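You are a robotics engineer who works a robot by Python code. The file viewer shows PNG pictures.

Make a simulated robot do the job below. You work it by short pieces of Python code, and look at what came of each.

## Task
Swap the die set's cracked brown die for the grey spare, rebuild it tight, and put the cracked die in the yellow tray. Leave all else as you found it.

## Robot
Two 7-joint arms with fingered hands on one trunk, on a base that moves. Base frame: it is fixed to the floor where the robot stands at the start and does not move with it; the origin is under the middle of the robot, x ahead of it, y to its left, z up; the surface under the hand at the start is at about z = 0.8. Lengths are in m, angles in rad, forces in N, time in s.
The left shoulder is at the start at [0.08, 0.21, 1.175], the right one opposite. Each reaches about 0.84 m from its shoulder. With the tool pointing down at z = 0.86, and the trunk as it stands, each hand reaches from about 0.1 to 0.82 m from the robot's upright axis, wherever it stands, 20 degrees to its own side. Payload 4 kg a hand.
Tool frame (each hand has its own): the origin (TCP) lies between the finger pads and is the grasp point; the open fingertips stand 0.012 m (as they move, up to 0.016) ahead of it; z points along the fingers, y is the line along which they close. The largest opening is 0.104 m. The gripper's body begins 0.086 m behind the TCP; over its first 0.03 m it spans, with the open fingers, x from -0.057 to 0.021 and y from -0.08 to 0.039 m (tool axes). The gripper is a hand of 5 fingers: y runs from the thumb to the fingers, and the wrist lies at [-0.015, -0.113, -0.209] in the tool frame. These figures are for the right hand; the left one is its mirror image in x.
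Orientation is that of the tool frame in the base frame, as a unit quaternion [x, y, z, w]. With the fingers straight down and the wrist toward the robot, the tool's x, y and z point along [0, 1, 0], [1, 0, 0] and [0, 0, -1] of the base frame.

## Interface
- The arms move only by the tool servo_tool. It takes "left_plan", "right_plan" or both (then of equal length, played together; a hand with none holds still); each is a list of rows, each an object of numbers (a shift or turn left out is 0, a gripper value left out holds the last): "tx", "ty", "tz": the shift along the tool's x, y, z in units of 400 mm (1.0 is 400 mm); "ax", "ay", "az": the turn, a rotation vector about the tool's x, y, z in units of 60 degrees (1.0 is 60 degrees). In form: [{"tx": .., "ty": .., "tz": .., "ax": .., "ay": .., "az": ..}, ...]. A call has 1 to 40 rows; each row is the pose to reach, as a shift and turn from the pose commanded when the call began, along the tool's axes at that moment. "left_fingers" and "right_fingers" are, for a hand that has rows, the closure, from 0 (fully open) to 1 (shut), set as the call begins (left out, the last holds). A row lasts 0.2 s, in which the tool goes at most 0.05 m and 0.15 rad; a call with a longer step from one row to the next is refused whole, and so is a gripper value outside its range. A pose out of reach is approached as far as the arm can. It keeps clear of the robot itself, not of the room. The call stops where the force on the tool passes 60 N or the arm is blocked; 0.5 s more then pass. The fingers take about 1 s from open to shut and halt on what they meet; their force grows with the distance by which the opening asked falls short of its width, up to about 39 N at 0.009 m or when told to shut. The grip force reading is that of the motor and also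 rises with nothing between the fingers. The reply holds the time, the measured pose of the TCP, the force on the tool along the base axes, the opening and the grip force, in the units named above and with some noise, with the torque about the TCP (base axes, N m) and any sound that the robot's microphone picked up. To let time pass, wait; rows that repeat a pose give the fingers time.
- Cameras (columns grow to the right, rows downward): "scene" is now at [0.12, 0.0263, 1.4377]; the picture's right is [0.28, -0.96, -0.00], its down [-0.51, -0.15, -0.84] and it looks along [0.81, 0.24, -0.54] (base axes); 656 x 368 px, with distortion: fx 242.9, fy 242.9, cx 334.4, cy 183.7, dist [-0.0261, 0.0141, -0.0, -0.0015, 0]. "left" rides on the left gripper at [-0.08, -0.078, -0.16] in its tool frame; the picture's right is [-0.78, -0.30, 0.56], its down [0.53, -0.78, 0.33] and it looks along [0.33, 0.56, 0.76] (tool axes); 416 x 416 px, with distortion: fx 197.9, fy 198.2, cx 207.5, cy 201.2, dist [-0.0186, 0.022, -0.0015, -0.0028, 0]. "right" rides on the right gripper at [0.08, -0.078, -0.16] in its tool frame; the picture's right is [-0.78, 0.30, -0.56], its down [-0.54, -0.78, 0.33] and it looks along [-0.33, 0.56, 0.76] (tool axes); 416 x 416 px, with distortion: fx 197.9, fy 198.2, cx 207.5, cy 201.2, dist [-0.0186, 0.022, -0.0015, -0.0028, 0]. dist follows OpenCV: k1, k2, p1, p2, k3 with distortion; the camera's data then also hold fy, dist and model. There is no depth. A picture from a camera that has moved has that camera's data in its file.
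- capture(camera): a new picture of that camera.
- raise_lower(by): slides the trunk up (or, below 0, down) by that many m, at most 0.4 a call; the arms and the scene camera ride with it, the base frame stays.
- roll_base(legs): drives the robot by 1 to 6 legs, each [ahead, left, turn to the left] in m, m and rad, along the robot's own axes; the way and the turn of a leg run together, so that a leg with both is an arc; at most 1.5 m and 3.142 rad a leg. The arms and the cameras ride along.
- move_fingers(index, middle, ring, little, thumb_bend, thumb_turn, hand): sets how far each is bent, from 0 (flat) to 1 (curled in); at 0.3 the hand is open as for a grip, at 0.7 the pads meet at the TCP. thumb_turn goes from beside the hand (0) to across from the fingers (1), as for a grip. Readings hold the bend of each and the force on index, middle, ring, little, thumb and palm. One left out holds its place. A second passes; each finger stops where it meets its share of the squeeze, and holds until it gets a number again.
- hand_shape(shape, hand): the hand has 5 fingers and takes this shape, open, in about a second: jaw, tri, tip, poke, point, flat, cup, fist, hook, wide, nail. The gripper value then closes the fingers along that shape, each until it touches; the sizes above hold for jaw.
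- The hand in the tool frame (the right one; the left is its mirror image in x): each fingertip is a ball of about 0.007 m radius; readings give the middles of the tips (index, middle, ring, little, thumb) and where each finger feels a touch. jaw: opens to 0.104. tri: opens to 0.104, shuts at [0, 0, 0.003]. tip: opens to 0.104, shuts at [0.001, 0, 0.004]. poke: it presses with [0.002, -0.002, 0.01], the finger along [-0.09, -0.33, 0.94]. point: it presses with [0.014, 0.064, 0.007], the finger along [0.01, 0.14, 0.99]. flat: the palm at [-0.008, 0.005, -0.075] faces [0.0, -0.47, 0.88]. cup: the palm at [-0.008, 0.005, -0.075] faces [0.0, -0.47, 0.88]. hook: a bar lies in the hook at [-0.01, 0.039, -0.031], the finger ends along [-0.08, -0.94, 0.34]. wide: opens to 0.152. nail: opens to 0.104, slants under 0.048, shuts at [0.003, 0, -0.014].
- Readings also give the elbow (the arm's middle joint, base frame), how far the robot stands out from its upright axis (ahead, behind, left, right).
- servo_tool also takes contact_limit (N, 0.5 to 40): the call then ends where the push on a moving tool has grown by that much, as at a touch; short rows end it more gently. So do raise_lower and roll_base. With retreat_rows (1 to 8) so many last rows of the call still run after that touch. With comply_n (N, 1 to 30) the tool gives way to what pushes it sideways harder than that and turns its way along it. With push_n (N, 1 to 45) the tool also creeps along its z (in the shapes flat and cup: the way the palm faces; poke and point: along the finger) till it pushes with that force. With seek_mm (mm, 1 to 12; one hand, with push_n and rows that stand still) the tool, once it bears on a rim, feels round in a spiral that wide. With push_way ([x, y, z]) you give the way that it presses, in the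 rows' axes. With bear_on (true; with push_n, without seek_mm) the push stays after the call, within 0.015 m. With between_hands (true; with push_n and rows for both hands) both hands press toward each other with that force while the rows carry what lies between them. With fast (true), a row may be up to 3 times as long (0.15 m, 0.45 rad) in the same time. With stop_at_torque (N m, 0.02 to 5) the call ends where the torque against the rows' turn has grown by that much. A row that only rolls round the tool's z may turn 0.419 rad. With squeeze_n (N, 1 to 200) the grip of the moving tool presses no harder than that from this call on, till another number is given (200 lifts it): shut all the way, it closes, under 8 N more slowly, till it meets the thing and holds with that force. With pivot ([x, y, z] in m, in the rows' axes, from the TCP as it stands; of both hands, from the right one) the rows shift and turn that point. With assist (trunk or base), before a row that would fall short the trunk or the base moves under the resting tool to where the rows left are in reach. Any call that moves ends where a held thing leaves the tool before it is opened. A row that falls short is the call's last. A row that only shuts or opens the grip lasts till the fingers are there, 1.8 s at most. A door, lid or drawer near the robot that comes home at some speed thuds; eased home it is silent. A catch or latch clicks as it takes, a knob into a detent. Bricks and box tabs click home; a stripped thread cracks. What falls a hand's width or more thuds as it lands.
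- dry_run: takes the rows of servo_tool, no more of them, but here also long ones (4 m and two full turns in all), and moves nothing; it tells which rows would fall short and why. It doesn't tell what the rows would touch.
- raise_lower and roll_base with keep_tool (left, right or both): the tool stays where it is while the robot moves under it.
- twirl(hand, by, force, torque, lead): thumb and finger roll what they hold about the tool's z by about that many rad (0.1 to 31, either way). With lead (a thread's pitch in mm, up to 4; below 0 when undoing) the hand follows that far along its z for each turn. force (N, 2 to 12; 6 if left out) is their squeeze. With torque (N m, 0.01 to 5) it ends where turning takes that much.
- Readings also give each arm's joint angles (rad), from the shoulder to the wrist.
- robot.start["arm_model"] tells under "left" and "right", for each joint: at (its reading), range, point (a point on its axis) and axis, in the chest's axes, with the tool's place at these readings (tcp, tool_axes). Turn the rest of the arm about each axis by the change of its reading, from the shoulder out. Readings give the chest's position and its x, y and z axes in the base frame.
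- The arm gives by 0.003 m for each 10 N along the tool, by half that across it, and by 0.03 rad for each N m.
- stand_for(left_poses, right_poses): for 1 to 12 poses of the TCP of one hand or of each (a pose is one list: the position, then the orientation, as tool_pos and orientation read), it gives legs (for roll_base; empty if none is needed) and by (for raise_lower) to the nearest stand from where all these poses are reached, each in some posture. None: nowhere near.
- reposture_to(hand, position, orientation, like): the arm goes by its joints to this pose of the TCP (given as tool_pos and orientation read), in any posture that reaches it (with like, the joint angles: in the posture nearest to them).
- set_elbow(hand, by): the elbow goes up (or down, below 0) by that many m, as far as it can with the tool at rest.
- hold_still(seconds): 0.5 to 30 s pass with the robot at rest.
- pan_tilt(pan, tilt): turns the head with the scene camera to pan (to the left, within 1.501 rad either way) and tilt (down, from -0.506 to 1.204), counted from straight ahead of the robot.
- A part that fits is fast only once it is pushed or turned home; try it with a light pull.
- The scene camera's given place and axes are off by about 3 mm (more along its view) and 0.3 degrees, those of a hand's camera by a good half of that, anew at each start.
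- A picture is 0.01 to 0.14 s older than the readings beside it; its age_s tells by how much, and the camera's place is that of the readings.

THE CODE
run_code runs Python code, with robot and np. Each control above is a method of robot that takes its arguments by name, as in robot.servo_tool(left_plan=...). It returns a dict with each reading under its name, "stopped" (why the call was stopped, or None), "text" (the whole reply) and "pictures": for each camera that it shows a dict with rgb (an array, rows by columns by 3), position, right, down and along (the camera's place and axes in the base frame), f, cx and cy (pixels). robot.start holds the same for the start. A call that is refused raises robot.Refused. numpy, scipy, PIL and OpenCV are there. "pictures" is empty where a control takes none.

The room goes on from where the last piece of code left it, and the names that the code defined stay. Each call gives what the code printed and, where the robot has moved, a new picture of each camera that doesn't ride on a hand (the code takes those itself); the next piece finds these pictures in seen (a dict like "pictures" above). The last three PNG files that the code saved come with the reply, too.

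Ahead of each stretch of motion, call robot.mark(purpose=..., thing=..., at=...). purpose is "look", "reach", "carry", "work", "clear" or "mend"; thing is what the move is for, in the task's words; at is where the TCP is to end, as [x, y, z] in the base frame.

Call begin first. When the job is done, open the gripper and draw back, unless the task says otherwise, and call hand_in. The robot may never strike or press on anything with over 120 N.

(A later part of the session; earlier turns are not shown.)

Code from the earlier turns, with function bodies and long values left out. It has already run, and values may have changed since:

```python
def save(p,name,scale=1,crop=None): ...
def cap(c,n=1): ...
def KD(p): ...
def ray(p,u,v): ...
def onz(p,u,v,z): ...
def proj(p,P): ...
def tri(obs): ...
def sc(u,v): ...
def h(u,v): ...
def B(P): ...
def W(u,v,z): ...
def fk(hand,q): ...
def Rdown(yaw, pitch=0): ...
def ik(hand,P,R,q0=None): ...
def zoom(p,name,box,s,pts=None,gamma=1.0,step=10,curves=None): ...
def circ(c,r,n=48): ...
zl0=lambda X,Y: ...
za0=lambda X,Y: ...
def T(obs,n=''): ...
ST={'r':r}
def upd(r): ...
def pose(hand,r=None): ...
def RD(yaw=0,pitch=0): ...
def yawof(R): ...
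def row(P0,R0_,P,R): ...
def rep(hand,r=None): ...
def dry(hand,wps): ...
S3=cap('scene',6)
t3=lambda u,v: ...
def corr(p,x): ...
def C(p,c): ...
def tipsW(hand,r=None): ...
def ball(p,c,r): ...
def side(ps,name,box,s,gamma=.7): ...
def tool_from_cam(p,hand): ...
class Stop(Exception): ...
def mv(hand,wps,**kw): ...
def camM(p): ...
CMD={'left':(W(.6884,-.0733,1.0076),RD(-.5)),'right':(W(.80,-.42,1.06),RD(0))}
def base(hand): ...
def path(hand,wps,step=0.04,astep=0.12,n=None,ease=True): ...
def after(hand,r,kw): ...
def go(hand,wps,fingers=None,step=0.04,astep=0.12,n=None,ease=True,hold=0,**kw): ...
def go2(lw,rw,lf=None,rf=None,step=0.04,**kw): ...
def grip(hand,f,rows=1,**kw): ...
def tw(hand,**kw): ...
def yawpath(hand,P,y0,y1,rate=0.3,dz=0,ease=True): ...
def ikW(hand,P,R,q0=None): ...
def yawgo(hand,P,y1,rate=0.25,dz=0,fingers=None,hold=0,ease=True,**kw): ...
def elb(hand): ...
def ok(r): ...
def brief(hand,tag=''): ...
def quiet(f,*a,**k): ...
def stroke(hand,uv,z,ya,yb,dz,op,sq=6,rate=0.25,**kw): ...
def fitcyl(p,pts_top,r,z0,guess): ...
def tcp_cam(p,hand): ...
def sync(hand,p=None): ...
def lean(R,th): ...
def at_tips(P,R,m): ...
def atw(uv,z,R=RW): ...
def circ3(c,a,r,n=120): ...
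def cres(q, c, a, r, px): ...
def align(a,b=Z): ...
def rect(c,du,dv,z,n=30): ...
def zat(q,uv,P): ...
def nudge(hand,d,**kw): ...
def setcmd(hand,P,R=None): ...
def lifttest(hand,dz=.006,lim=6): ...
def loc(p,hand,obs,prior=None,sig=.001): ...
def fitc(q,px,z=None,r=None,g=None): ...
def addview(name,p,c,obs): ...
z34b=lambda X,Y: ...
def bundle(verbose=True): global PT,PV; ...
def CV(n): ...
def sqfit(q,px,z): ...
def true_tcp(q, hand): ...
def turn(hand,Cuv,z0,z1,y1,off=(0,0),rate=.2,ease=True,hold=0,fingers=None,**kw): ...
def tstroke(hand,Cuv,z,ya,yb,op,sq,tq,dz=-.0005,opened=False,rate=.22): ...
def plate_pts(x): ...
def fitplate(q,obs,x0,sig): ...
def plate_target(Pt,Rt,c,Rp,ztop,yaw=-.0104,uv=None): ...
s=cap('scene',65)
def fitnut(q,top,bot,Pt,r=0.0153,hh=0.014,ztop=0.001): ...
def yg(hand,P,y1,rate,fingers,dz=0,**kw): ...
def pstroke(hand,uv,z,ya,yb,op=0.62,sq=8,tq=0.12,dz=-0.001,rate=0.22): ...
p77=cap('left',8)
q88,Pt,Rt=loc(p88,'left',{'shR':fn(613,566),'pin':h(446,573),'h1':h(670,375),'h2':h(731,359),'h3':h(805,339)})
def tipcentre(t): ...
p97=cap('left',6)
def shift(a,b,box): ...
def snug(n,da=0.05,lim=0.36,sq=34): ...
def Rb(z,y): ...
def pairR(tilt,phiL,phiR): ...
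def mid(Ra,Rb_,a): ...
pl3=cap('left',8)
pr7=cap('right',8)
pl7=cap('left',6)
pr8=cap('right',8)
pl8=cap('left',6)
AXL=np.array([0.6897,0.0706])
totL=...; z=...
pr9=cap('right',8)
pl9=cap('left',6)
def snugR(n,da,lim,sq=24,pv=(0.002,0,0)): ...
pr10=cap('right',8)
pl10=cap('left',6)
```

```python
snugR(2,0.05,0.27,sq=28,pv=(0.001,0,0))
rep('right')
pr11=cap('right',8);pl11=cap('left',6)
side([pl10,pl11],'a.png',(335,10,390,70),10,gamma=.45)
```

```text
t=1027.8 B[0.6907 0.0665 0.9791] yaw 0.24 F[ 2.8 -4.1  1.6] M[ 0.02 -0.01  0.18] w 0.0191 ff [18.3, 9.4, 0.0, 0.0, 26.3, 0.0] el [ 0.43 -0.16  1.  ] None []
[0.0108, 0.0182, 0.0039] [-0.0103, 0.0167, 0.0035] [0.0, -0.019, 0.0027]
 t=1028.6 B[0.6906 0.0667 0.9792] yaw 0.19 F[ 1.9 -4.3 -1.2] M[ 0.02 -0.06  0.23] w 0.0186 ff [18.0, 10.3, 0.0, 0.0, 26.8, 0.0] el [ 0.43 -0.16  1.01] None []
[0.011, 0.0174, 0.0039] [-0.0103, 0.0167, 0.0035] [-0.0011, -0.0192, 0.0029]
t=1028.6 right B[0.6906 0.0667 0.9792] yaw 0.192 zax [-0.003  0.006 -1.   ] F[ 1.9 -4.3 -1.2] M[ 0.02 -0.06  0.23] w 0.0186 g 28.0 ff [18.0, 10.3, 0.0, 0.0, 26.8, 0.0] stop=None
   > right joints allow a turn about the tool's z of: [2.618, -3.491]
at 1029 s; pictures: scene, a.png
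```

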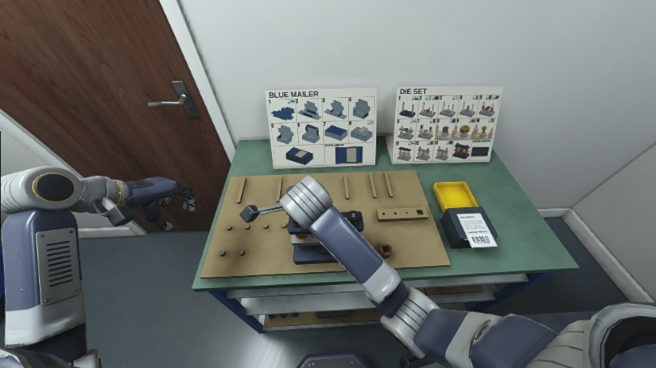

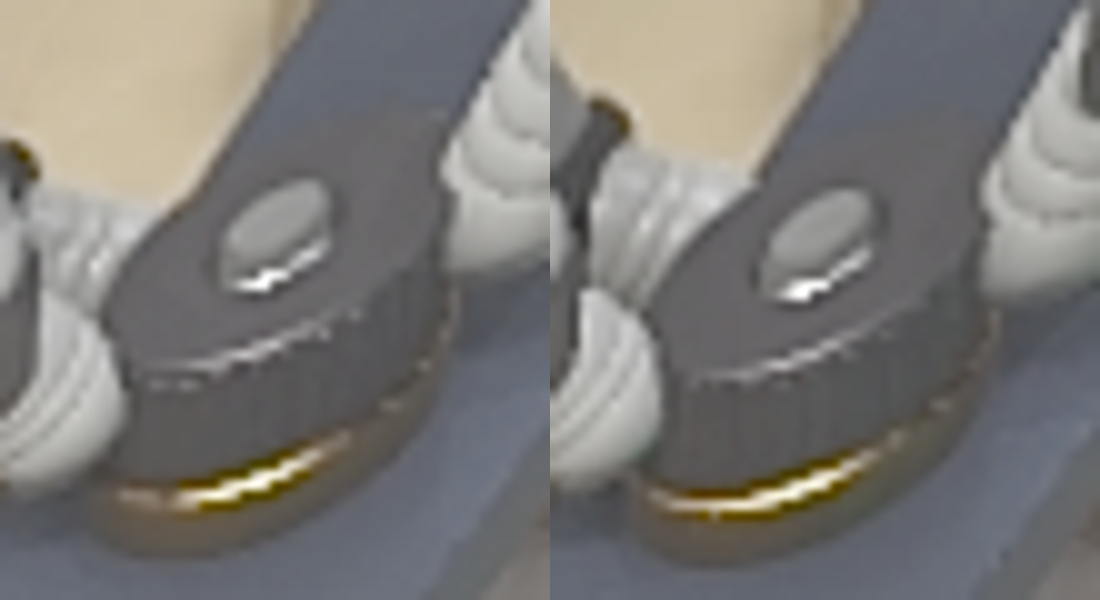

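```python
snugR(3,0.055,0.275,sq=28,pv=(0.001,0,0))
rep('right')
pr12=cap('right',8);pl12=cap('left',6)
side([pl11,pl12],'a.png',(335,10,390,70),10,gamma=.45)
side([pr11,pr12],'b.png',(170,210,230,270),10,gamma=.5)
```

```text
t=1029.5 B[0.6908 0.0659 0.9791] yaw 0.14 F[ 2.  -6.2  0.7] M[-0.04 -0.08  0.23] w 0.0186 ff [20.8, 14.6, 0.0, 0.0, 29.2, 0.0] el [ 0.43 -0.15  1.01] None []
[0.0119, 0.0168, 0.0044] [-0.0083, 0.0178, 0.0022] [-0.0011, -0.0192, 0.0029]
 t=1030.2 B[0.6903 0.0663 0.9792] yaw 0.08 F[ 1.2 -5.8 -0.1] M[-0.03 -0.08  0.33] w 0.0183 ff [22.9, 15.2, 0.0, 0.0, 29.4, 0.1] el [ 0.43 -0.15  1.01] None []
[0.0119, 0.0164, 0.0047] [-0.0083, 0.0178, 0.0022] [-0.0011, -0.0192, 0.0029]
t=1030.2 right B[0.6903 0.0663 0.9792] yaw 0.084 zax [ 0.002  0.004 -1.   ] F[ 1.2 -5.8 -0.1] M[-0.03 -0.08  0.33] w 0.0183 g 28.6 ff [22.9, 15.2, 0.0, 0.0, 29.4, 0.1] stop=None
   > right joints allow a turn about the tool's z of: [2.443, -3.665]
at 1030 s; pictures: scene, a.png, b.png
```

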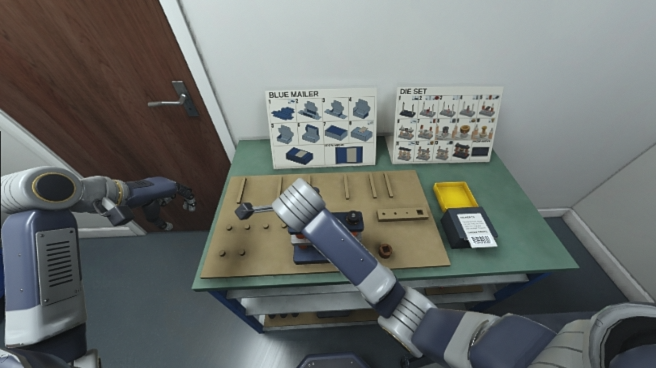

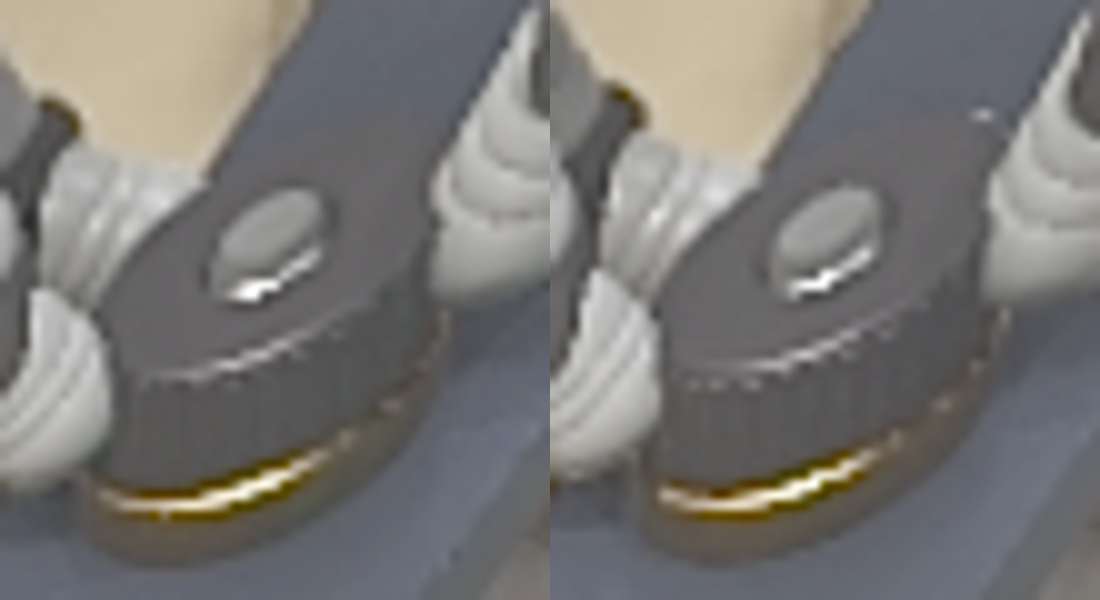

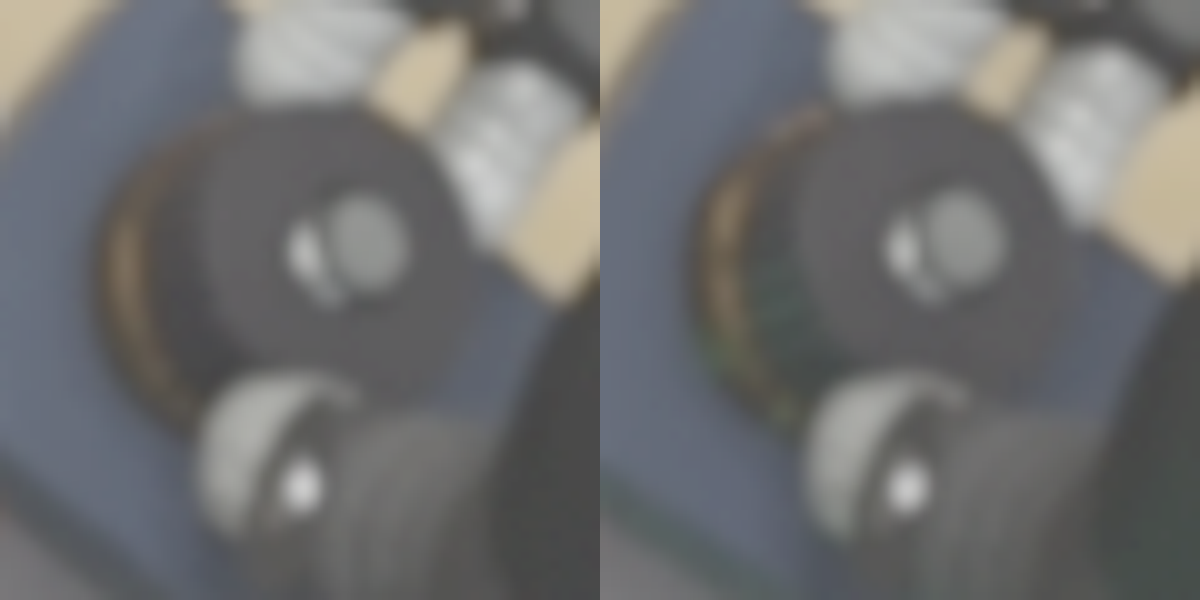

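```python
fd=zoom(q88,'La.png',(325,255,378,300),14,gamma=0.6,step=5)
qt=C(pl3,'left');ft=zoom(qt,'Lb.png',(205,160,275,250),10,gamma=0.8,step=5)
s7=cap('scene',10);qs=C(s7,'scene');fs=zoom(qs,'a.png',(425,172,505,255),11,gamma=0.8,step=5)
```

```text
at 1030 s; pictures: La.png, Lb.png, a.png
```

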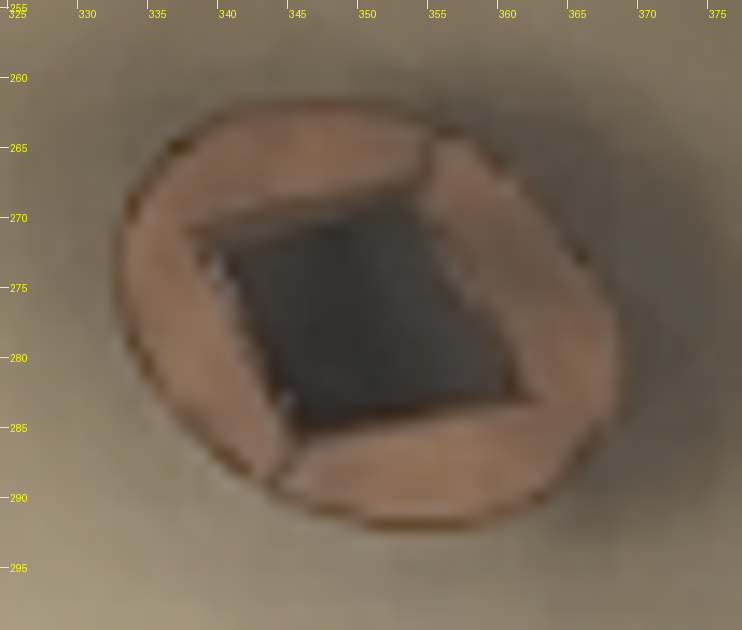

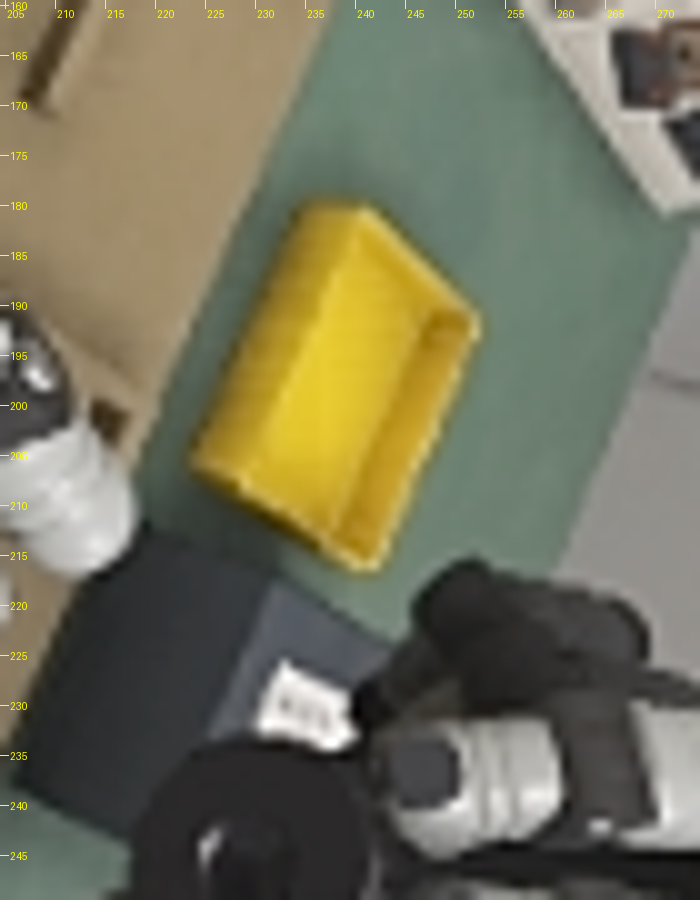

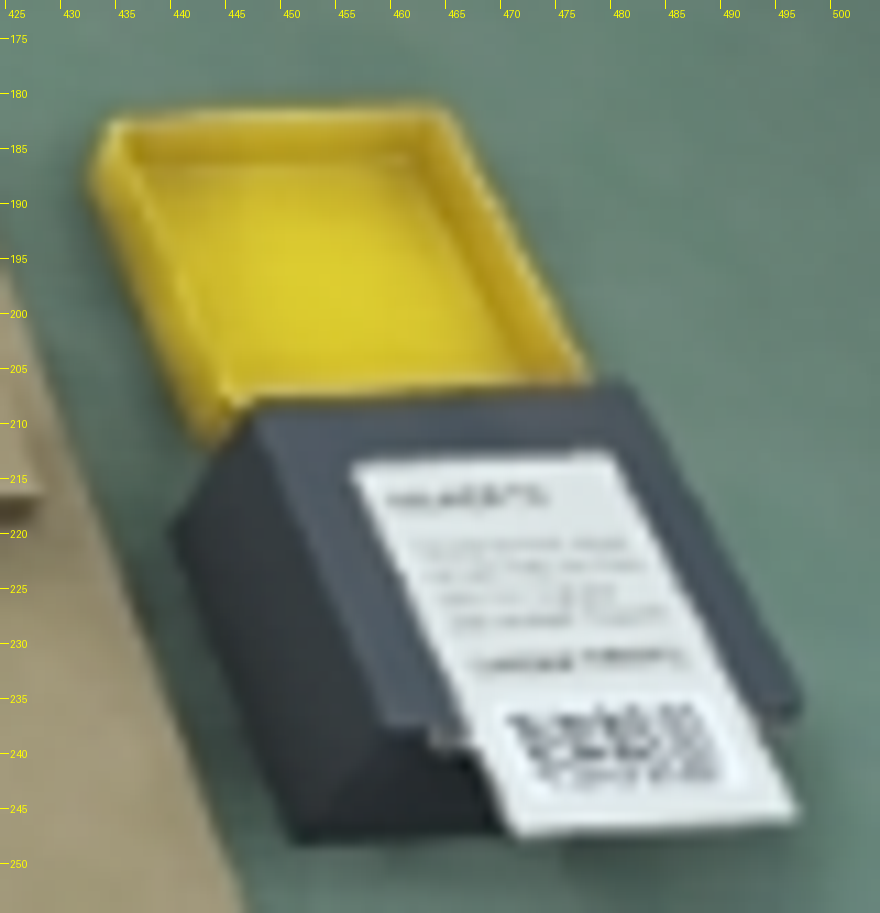

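```python
cd,rd=fitc(q88,[fd(*p) for p in [(116,270),(150,175),(230,112),(320,99),(430,122),(620,350),(590,440),(520,508),(420,530),(300,498),(200,430),(135,345)]],z=0.8405)
tBL=T([(qt,*ft(362,205)),(qs,*fs(112,121))],'trayBL')
tBR=T([(qt,*ft(483,325)),(qs,*fs(447,106))],'trayBR')
tFL=T([(qt,*ft(237,485)),(qs,*fs(232,402))],'trayFL')
tFR=T([(qt,*ft(372,575)),(qs,*fs(596,385))],'trayFR')
T([(qt,*ft(190,460)),(qs,*fs(202,448))],'trayFL bottom')
T([(qt,*ft(305,203)),(qs,*fs(88,178))],'trayBL bottom')
T([(qt,*ft(280,575)),(qs,*fs(253,400))],'box top back left')
T([(qt,*ft(140,520)),(qs,*fs(168,535))],'box bottom back left')
TC=(tBL+tBR+tFL+tFR)/4;print(B(TC))
```

```text
circle [ 0.6555 -0.1781  0.8405] 0.0187 rms mm 0.22
trayBL [ 0.9156 -0.422   0.8277] [array([ 0.6, -0.2]), array([-0.2,  0.6])]
trayBR [ 0.9129 -0.5397  0.8308] [array([ 0.5, -0.2]), array([-0.1,  0.5])]
trayFL [ 0.7969 -0.4204  0.8272] [array([ 0.7, -0.2]), array([-0.3,  0.7])]
trayFR [ 0.7951 -0.5389  0.829 ] [array([ 0.5, -0.2]), array([-0.2,  0.6])]
trayFL bottom [ 0.7993 -0.4212  0.8008] [array([ 0.3, -0.1]), array([-0.1,  0.3])]
trayBL bottom [ 0.9101 -0.4189  0.8046] [array([ 0.5, -0.2]), array([-0.1,  0.5])]
box top back left [ 0.7684 -0.4008  0.8714] [array([ 0.5, -0.2]), array([-0.2,  0.5])]
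box bottom back left [ 0.7671 -0.3976  0.8054] [array([-0.2,  0.1]), array([ 0.1, -0.3])]
[ 0.8551 -0.4803  0.8287]
at 1030 s; pictures: none, as the robot has not moved
```

```python
robot.mark(purpose="clear",thing="left nut",at=W(0.69,0.068,1.015).tolist())
ok(quiet(grip,'right',0.55,squeeze_n=10));brief('right')
P,Rm=pose('right');setcmd('right',W(0.6903,0.0675,0.9795),Rm);P,_=base('right')
YD=0.0;R=RD(YD)
quiet(mv,'right',[(P+[0,0,0.028],RD(0.08))],step=0.02,ease=False,squeeze_n=10)
robot.mark(purpose="reach",thing="cracked brown die",at=np.r_[cd[:2],0.835].tolist())
wps=[(W(0.68,0.0,1.035),RD(0.06)),(W(0.665,-0.13,1.025),RD(0.05)),(W(0.657,-0.182,0.95),RD(0.05)),(np.r_[(cd+W(0.001,0,0))[:2],0.868],RD(0.05))]
t=robot.dry_run(left_plan=None,right_plan=path('right',wps))['text'] if False else robot.dry_run(right_plan=path('right',wps))['text'];print(t);assert t.startswith('every')
mv('right',wps,hold=2,fingers=0.46,squeeze_n=10);elb('right')
pr13=cap('right',8);q=C(pr13,'right')
fn=zoom(q,'Lb.png',(150,190,250,290),8,gamma=0.6,pts=[cd],curves=[circ(cd,0.0187)])
save(pr13,'r.png',2)
```

```text
t=1032.1 B[0.6911 0.067  0.9799] yaw 0.08 F[-0.4  0.1  0.7] M[ 0.02 -0.04  0.  ] w 0.0468 ff [0.1, 0.1, 0.0, 0.1, 0.1, 0.0] el [ 0.43 -0.15  1.01] None []
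every row is in reach
right fingertips at the last pose, as now bent (base frame): [[0.703, -0.009, 0.863], [0.709, -0.025, 0.863], [0.677, -0.051, 0.923], [0.679, -0.062, 0.929], [0.647, -0.033, 0.864]]
t=1035.8 right B[ 0.655  -0.1763  0.8657] yaw 0.042 zax [-0.005  0.003 -1.   ] F[ 0.4 -0.1  0.4] M[ 0.01 -0.   -0.01] w 0.0556 g 0.0 ff [0.0, 0.1, 0.1, 0.0, 0.0, 0.1] stop=None
   > right joints allow a turn about the tool's z of: [1.571, -3.84]
elbow [ 0.2563 -0.2039  0.9781] [0.035, -0.096, -0.075, 1.932, 0.003, -1.194, -0.012]
at 1036 s; pictures: scene, Lb.png, r.png
```

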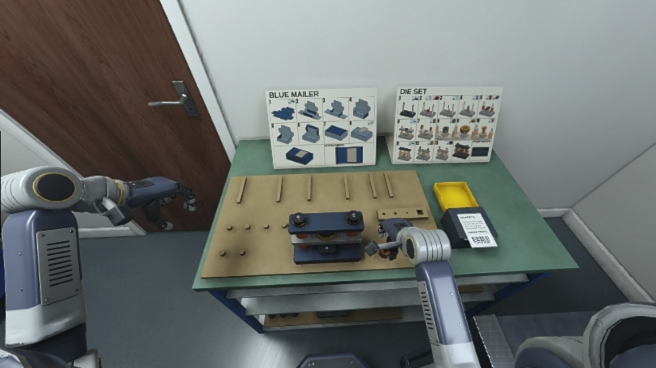

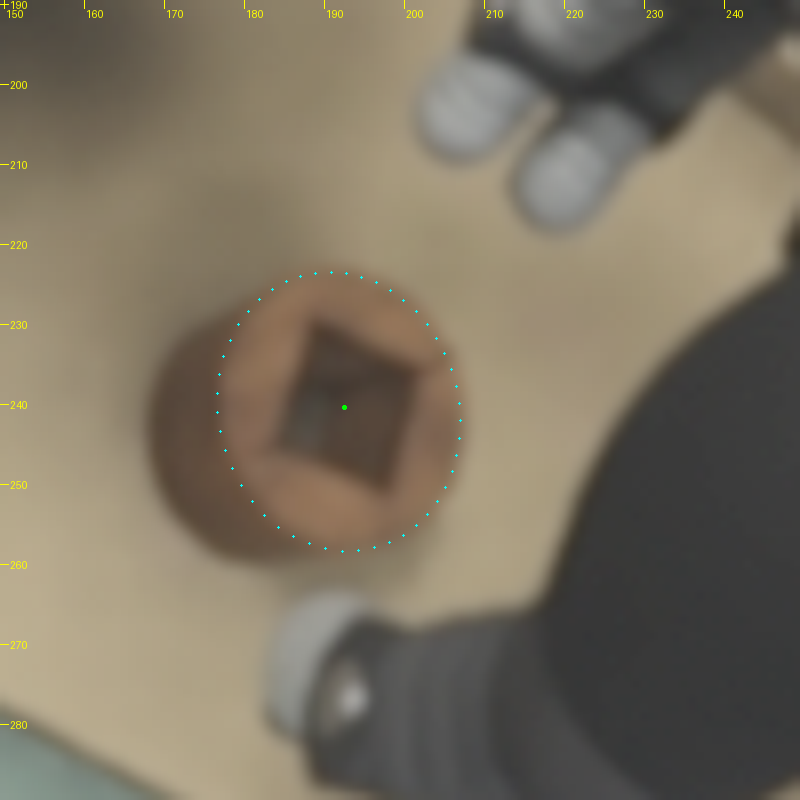

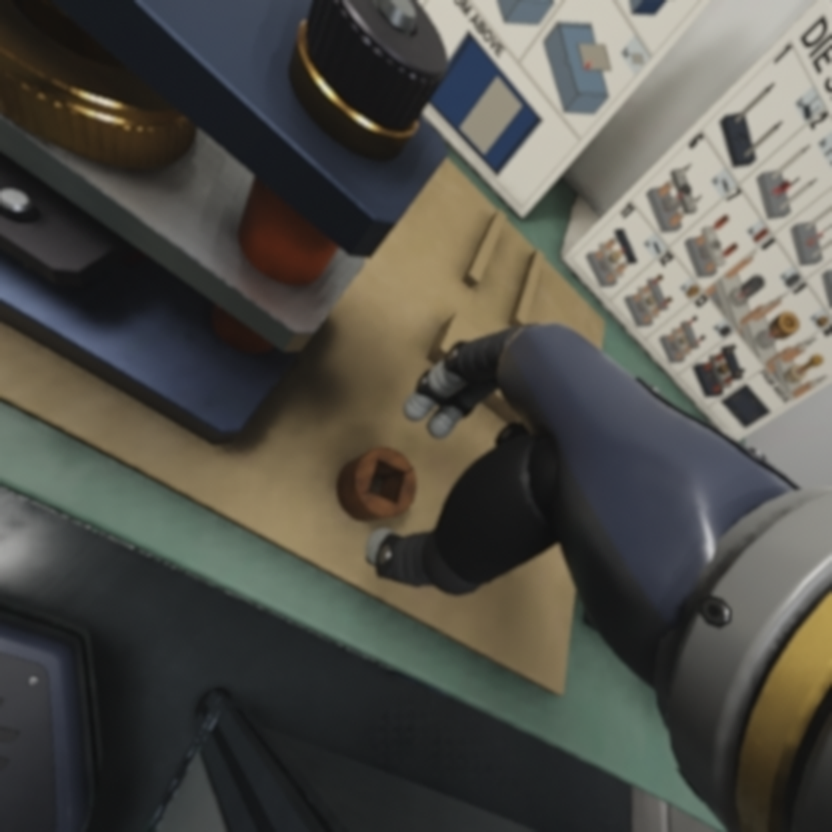

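```python
PT['old']=cd
q13,Pt,Rt=loc(pr13,'right',{'old':fn(347,405)})
setcmd('right',Pt,pose('right')[1]);R=RD(0.04)
G=cd+R@np.array([0,0.001,0]);G[2]=0.8335
mv('right',[(G,R)],step=0.014,hold=1,squeeze_n=10)
ok(grip('right',1.0,squeeze_n=10));print(ST['r']['right_fingertips'],tipcentre(ST['r']['right_fingertips']))
RT=RD(-0.2);TP=W(0.855,-0.478,0.845)
wpsT=[(G+[0,0,0.05],R),(W(0.72,-0.28,0.935),RD(-0.05)),(W(0.82,-0.44,0.93),RD(-0.17)),(TP+[0,0,0.035],RT),(TP,RT)]
print(robot.dry_run(right_plan=path('right',wpsT+[(TP-[0,0,0.024],RT)]))['text'])
pr14=cap('right',6);zoom(C(pr14,'right'),'Lb.png',(160,195,240,280),9,gamma=0.6)
```

```text
loc [ 0.6544 -0.1782  0.8669] shift [-0.0002 -0.     -0.0008] res px [0.1 0.1]
t=1036.8 right B[ 0.6574 -0.1777  0.8341] yaw 0.042 zax [-0.005  0.003 -1.   ] F[-0.  -0.2  0.6] M[ 0.    0.   -0.03] w 0.0556 g 0.0 ff [0.0, 0.0, 0.0, 0.1, 0.0, 0.1] stop=None
   > right joints allow a turn about the tool's z of: [1.745, -3.665]
t=1038.3 right B[ 0.6574 -0.1776  0.8344] yaw 0.042 zax [-0.005  0.003 -1.   ] F[0.4 0.6 0.2] M[0.   0.   0.03] w 0.0331 g 7.0 ff [2.0, 3.5, 0.0, 0.1, 4.8, 0.1] stop=None
   > right joints allow a turn about the tool's z of: [1.745, -3.665]
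[[0.0094, 0.0215, 0.0042], [-0.0072, 0.0236, 0.0033], [-0.0244, -0.0068, -0.0558], [-0.0359, -0.0079, -0.0637], [-0.0004, -0.0258, 0.0032]] (array([-0.0019, -0.0008]), np.float64(0.02500985051763786))
every row is in reach
right fingertips at the last pose, as now bent (base frame): [[0.961, -0.262, 0.816], [0.963, -0.279, 0.816], [0.933, -0.297, 0.877], [0.932, -0.308, 0.883], [0.915, -0.272, 0.817]]
at 1038 s; pictures: scene, Lb.png
```

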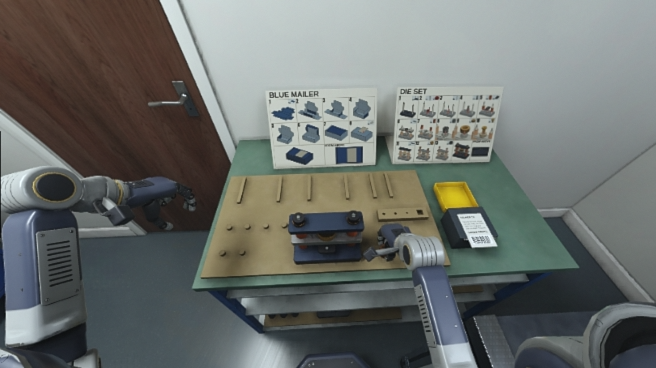

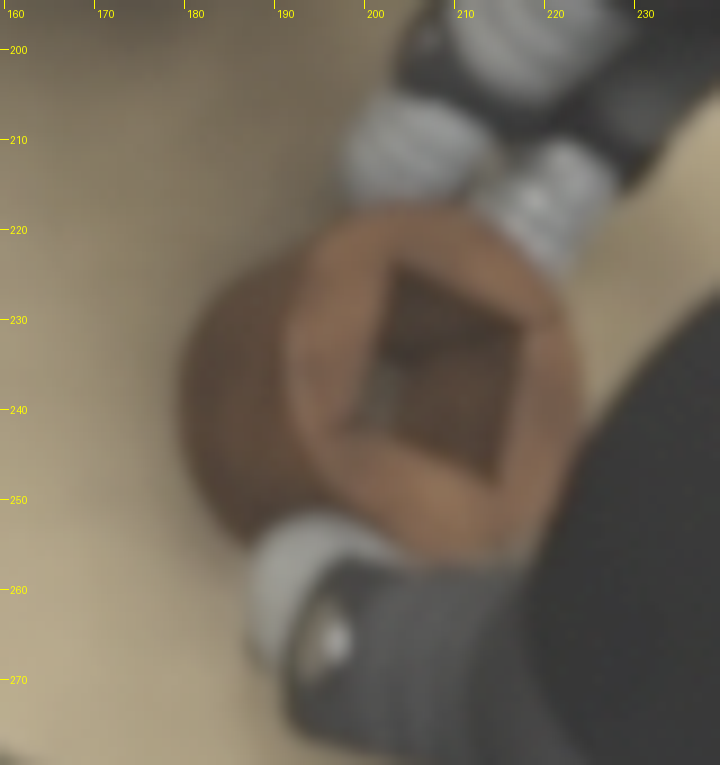

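```python
cab=T([(C(p97,'left'),*h(400,240)),(C(p77,'left'),*h(562,52))],'cabinet corner')
print(ikW('right',TP-[0,0,0.02],RT,ST['r']['right_joint angles'])[1:])
```

```text
cabinet corner [ 0.462  -0.3474  0.866 ] [array([-1.4, -3.4]), array([-0.7,  5.2])]
(np.float64(1.275353510046411e-05), np.float64(0.5332254850942485), array([ 0.4809, -0.3216,  1.0617]))
at 1038 s; pictures: none, as the robot has not moved
```

```python
robot.mark(purpose="carry",thing="cracked die into the yellow tray",at=(TP-[0,0,0.02]).tolist())
mv('right',wpsT,step=0.035,squeeze_n=10,hold=1);elb('right');print(ST['r']['right_fingertips'],ST['r'].get('right_mean force'))
pr15=cap('right',6);q=C(pr15,'right')
zoom(q,'Lb.png',(110,150,290,330),5,gamma=0.7,pts=[tBL,tBR,tFL,tFR])
s8=cap('scene',8);zoom(C(s8,'scene'),'a.png',(405,150,505,255),8,gamma=0.8)
```

```text
t=1043.3 right B[ 0.8553 -0.4758  0.8453] yaw -0.199 zax [-0.     0.004 -1.   ] F[ 0.3  1.  -2.7] M[-0.02 -0.01 -0.02] w 0.0298 g 9.6 ff [3.6, 5.6, 0.0, 0.0, 8.9, 0.0] stop=None
   > right joints allow a turn about the tool's z of: [1.396, -0.524]
elbow [ 0.4876 -0.2965  1.0561] [0.469, 0.822, 0.178, 0.686, 0.168, -0.911, -0.499]
[[0.0076, 0.0215, 0.0041], [-0.0094, 0.0234, 0.0042], [-0.0256, -0.004, -0.0649], [-0.0366, -0.0052, -0.0711], [-0.001, -0.0229, 0.0029]] None
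at 1043 s; pictures: scene, Lb.png, a.png
```

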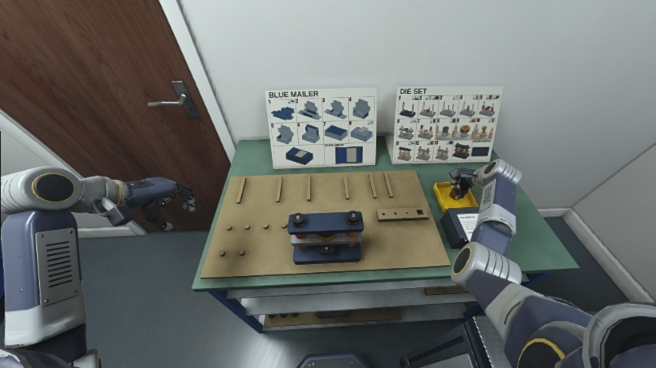

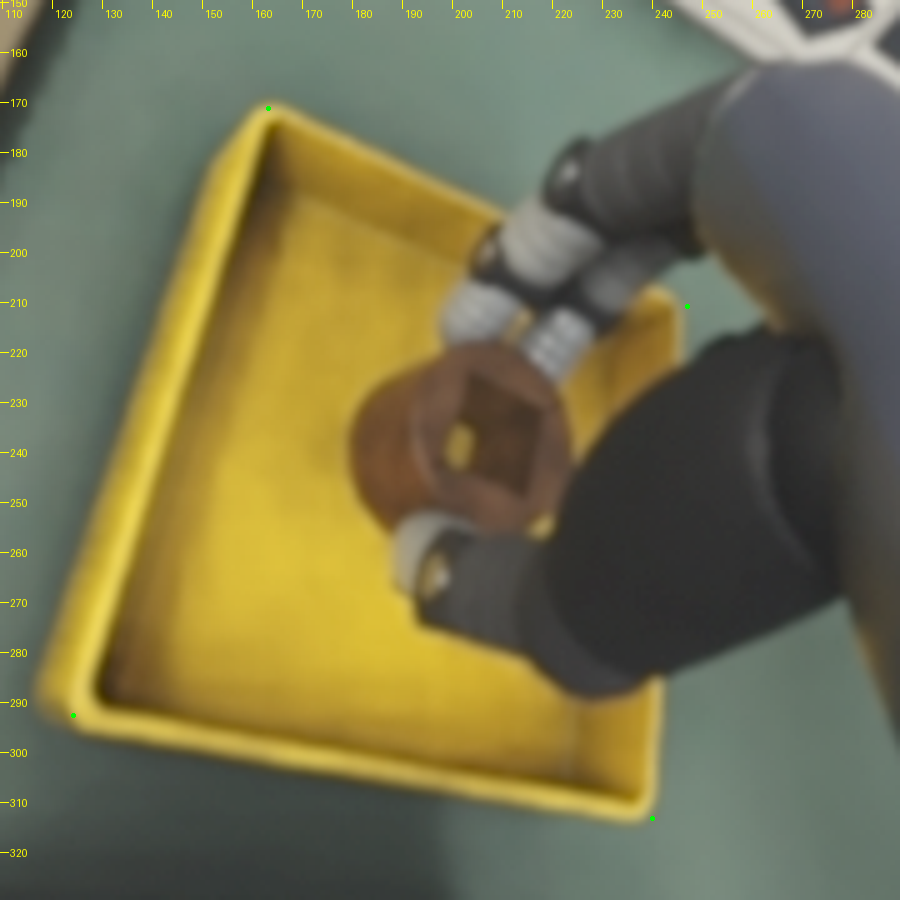

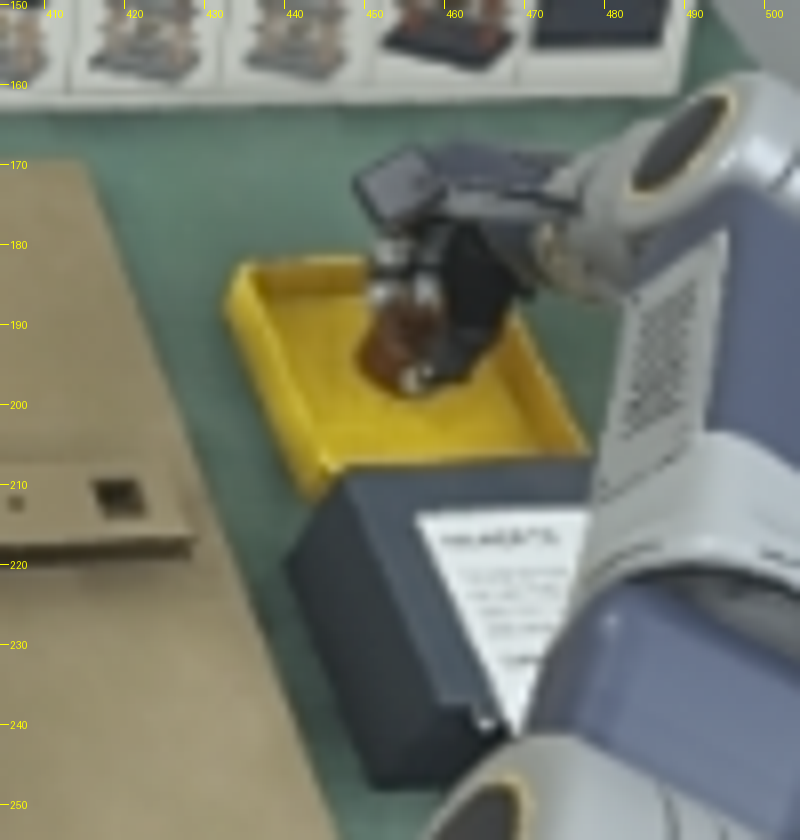

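```python
r=nudge('right',(0,0,-0.024),step=0.003,ease=False,contact_limit=3,squeeze_n=10)
print(r['right_fingertips'])
pr16=cap('right',6);side([pr15,pr16],'b.png',(150,180,260,300),6,gamma=.7)
```

```text
t=1045.6 right B[ 0.8555 -0.4755  0.8273] yaw -0.199 zax [-0.002  0.003 -1.   ] F[ 0.8  0.6 -2.4] M[0.01 0.01 0.02] w 0.0303 g 10.3 ff [4.3, 6.0, 0.1, 0.0, 9.0, 0.0] stop=stopped in row 9 (right hand): the force on the tool changed by as much as was asked; the commanded pose now lies on the row's line, as far along as the tool got
   > right joints allow a turn about the tool's z of: [1.222, -0.524]
   > stopped in row 9 (right hand): the force on the tool changed by as much as was asked; the commanded pose now lies on the row's line, as far along as the tool got
[[0.0076, 0.0215, 0.0041], [-0.0078, 0.0224, 0.0046], [-0.0256, -0.004, -0.0649], [-0.0366, -0.0052, -0.0711], [0.0006, -0.0235, 0.0029]]
at 1046 s; pictures: scene, b.png
```

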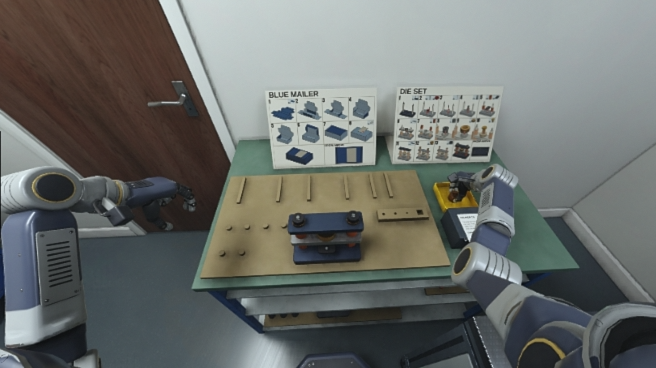

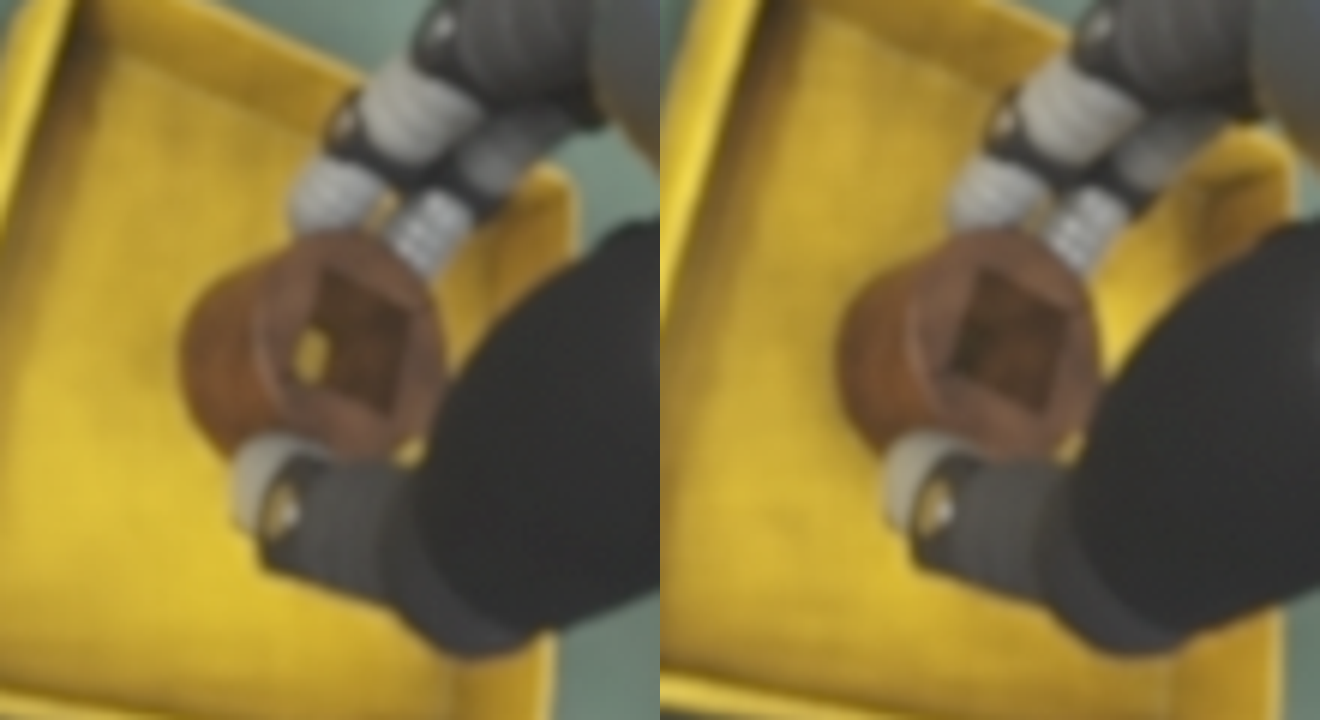

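```python
P,Rm=pose('right');setcmd('right',P,RT)
quiet(mv,'right',[(P-[0,0,0.0012],RT)],n=1,squeeze_n=10);brief('right')
robot.mark(purpose="clear",thing="cracked die in the yellow tray",at=W(0.70,-0.33,1.04).tolist())
P,_=base('right')
rows=[dict(tx=0.)]+path('right',[(P+[0,0,0.05],RT)],step=0.025,ease=False)
r=upd(robot.servo_tool(right_plan=rows,right_fingers=0.48,squeeze_n=10));after('right',r,{});brief('right');ok(r)
wps=[(W(0.835,-0.46,0.95),RT),(W(0.70,-0.33,1.04),RD(0.1))]
rp=path('right',wps)
t=robot.dry_run(right_plan=rp)['text'];print(t);assert t.startswith('every')
r=upd(robot.servo_tool(right_plan=rp,right_fingers=0.0));after('right',r,{});rep('right');rep('left')
s9=cap('scene',10);pr17=cap('right',8);pl17=cap('left',8)
save(s9,'a.png',2);save(pr17,'r.png',2);save(pl17,'l.png',2)
```

```text
t=1046.0 B[ 0.8557 -0.4753  0.827 ] yaw -0.20 F[-0.7 -1.5  0.8] M[0.02 0.04 0.03] w 0.0303 ff [4.2, 6.1, 0.1, 0.1, 9.6, 0.0] el [ 0.49 -0.3   1.06] None []
 t=1048.3 B[ 0.8534 -0.4751  0.8748] yaw -0.20 F[ 0.1 -0.3  0.2] M[ 0.01 -0.02  0.02] w 0.0535 ff [0.1, 0.0, 0.1, 0.0, 0.0, 0.0] el [ 0.49 -0.3   1.06] None []
every row is in reach
right fingertips at the last pose, as now bent (base frame): [[0.784, -0.146, 1.035], [0.79, -0.162, 1.035], [0.756, -0.191, 1.094], [0.759, -0.203, 1.101], [0.722, -0.176, 1.036]]
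t=1051.2 right B[ 0.6979 -0.3311  1.0397] yaw 0.098 zax [ 0.003  0.003 -1.   ] F[0.4 0.  0.6] M[-0.01  0.02 -0.03] w 0.097 g 0.0 ff [0.1, 0.0, 0.0, 0.1, 0.1, 0.0] stop=None
   > right joints allow a turn about the tool's z of: [3.84, -3.142]
t=1051.2 left B[0.6807 0.3482 1.0283] yaw -0.505 zax [-0.003 -0.003 -1.   ] F[0.4 0.5 0.4] M[-0.03  0.01 -0.01] w 0.0452 g 0.1 ff [0.0, 0.1, 0.1, 0.0, 0.1, 0.1] stop=None
   > right joints allow a turn about the tool's z of: [3.84, -3.142]
at 1063 s; pictures: scene, a.png, r.png, l.png
```

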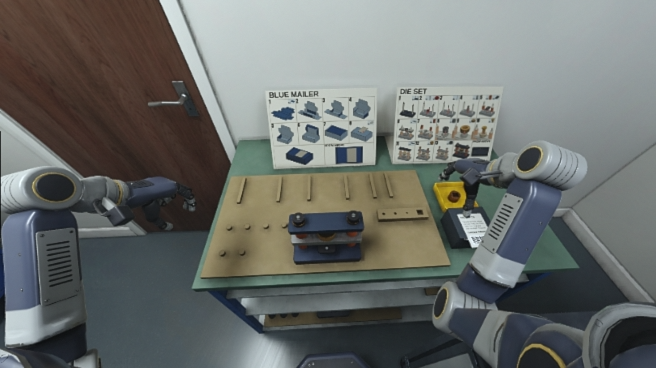

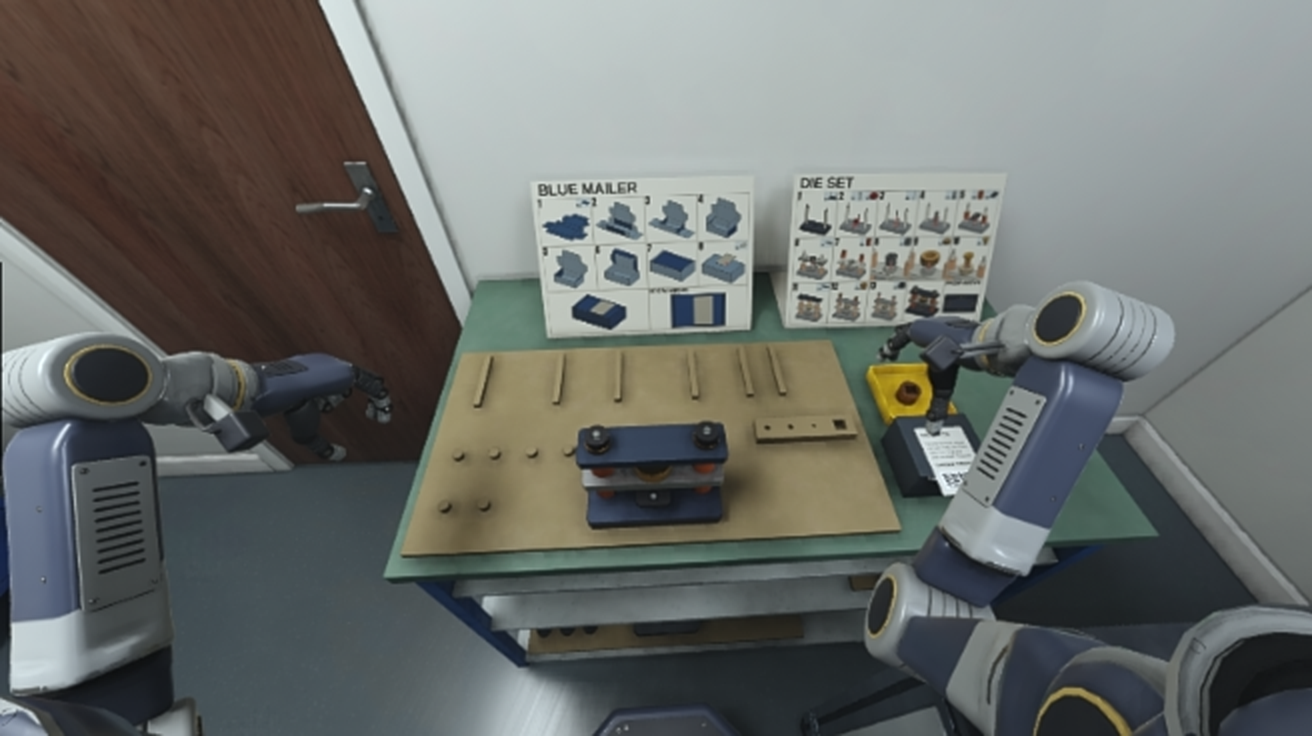

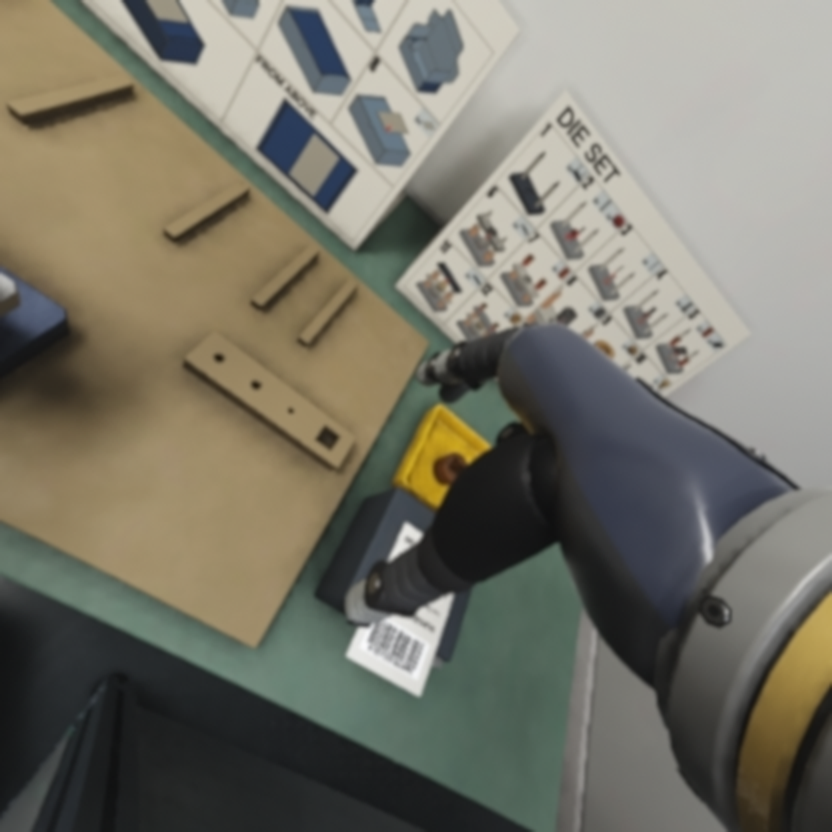

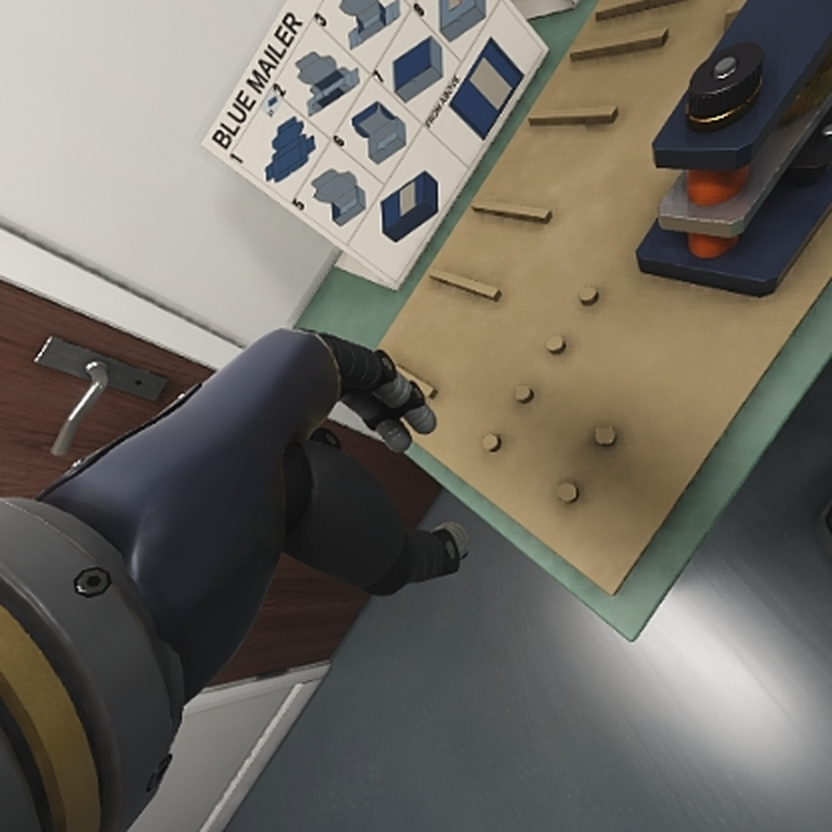

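```python
robot.mark(purpose="clear",thing="hands open, job done",at=pose('left')[0].tolist())
quiet(grip,'left',0.0);brief('left')
s10=cap('scene',8);pr18=cap('right',6)
side([S3,s10],'a.png',(275,195,435,280),4,gamma=.7)
side([s,s9,s10],'b.png',(425,172,505,255),5,gamma=.8)
side([pr17,pr18],'r.png',(190,195,255,260),9,gamma=.8)
print(robot.capture(camera='scene')['text'][:200])
```

```text
t=1068.3 B[0.6807 0.3482 1.0282] yaw -0.51 F[ 0.3  0.3 -0.5] M[-0.02 -0.01  0.  ] w 0.0984 ff [0.0, 0.0, 0.0, 0.1, 0.0, 0.0] el [0.36 0.4  1.04] None []
taken
at 1076 s; pictures: scene, a.png, b.png, r.png
```

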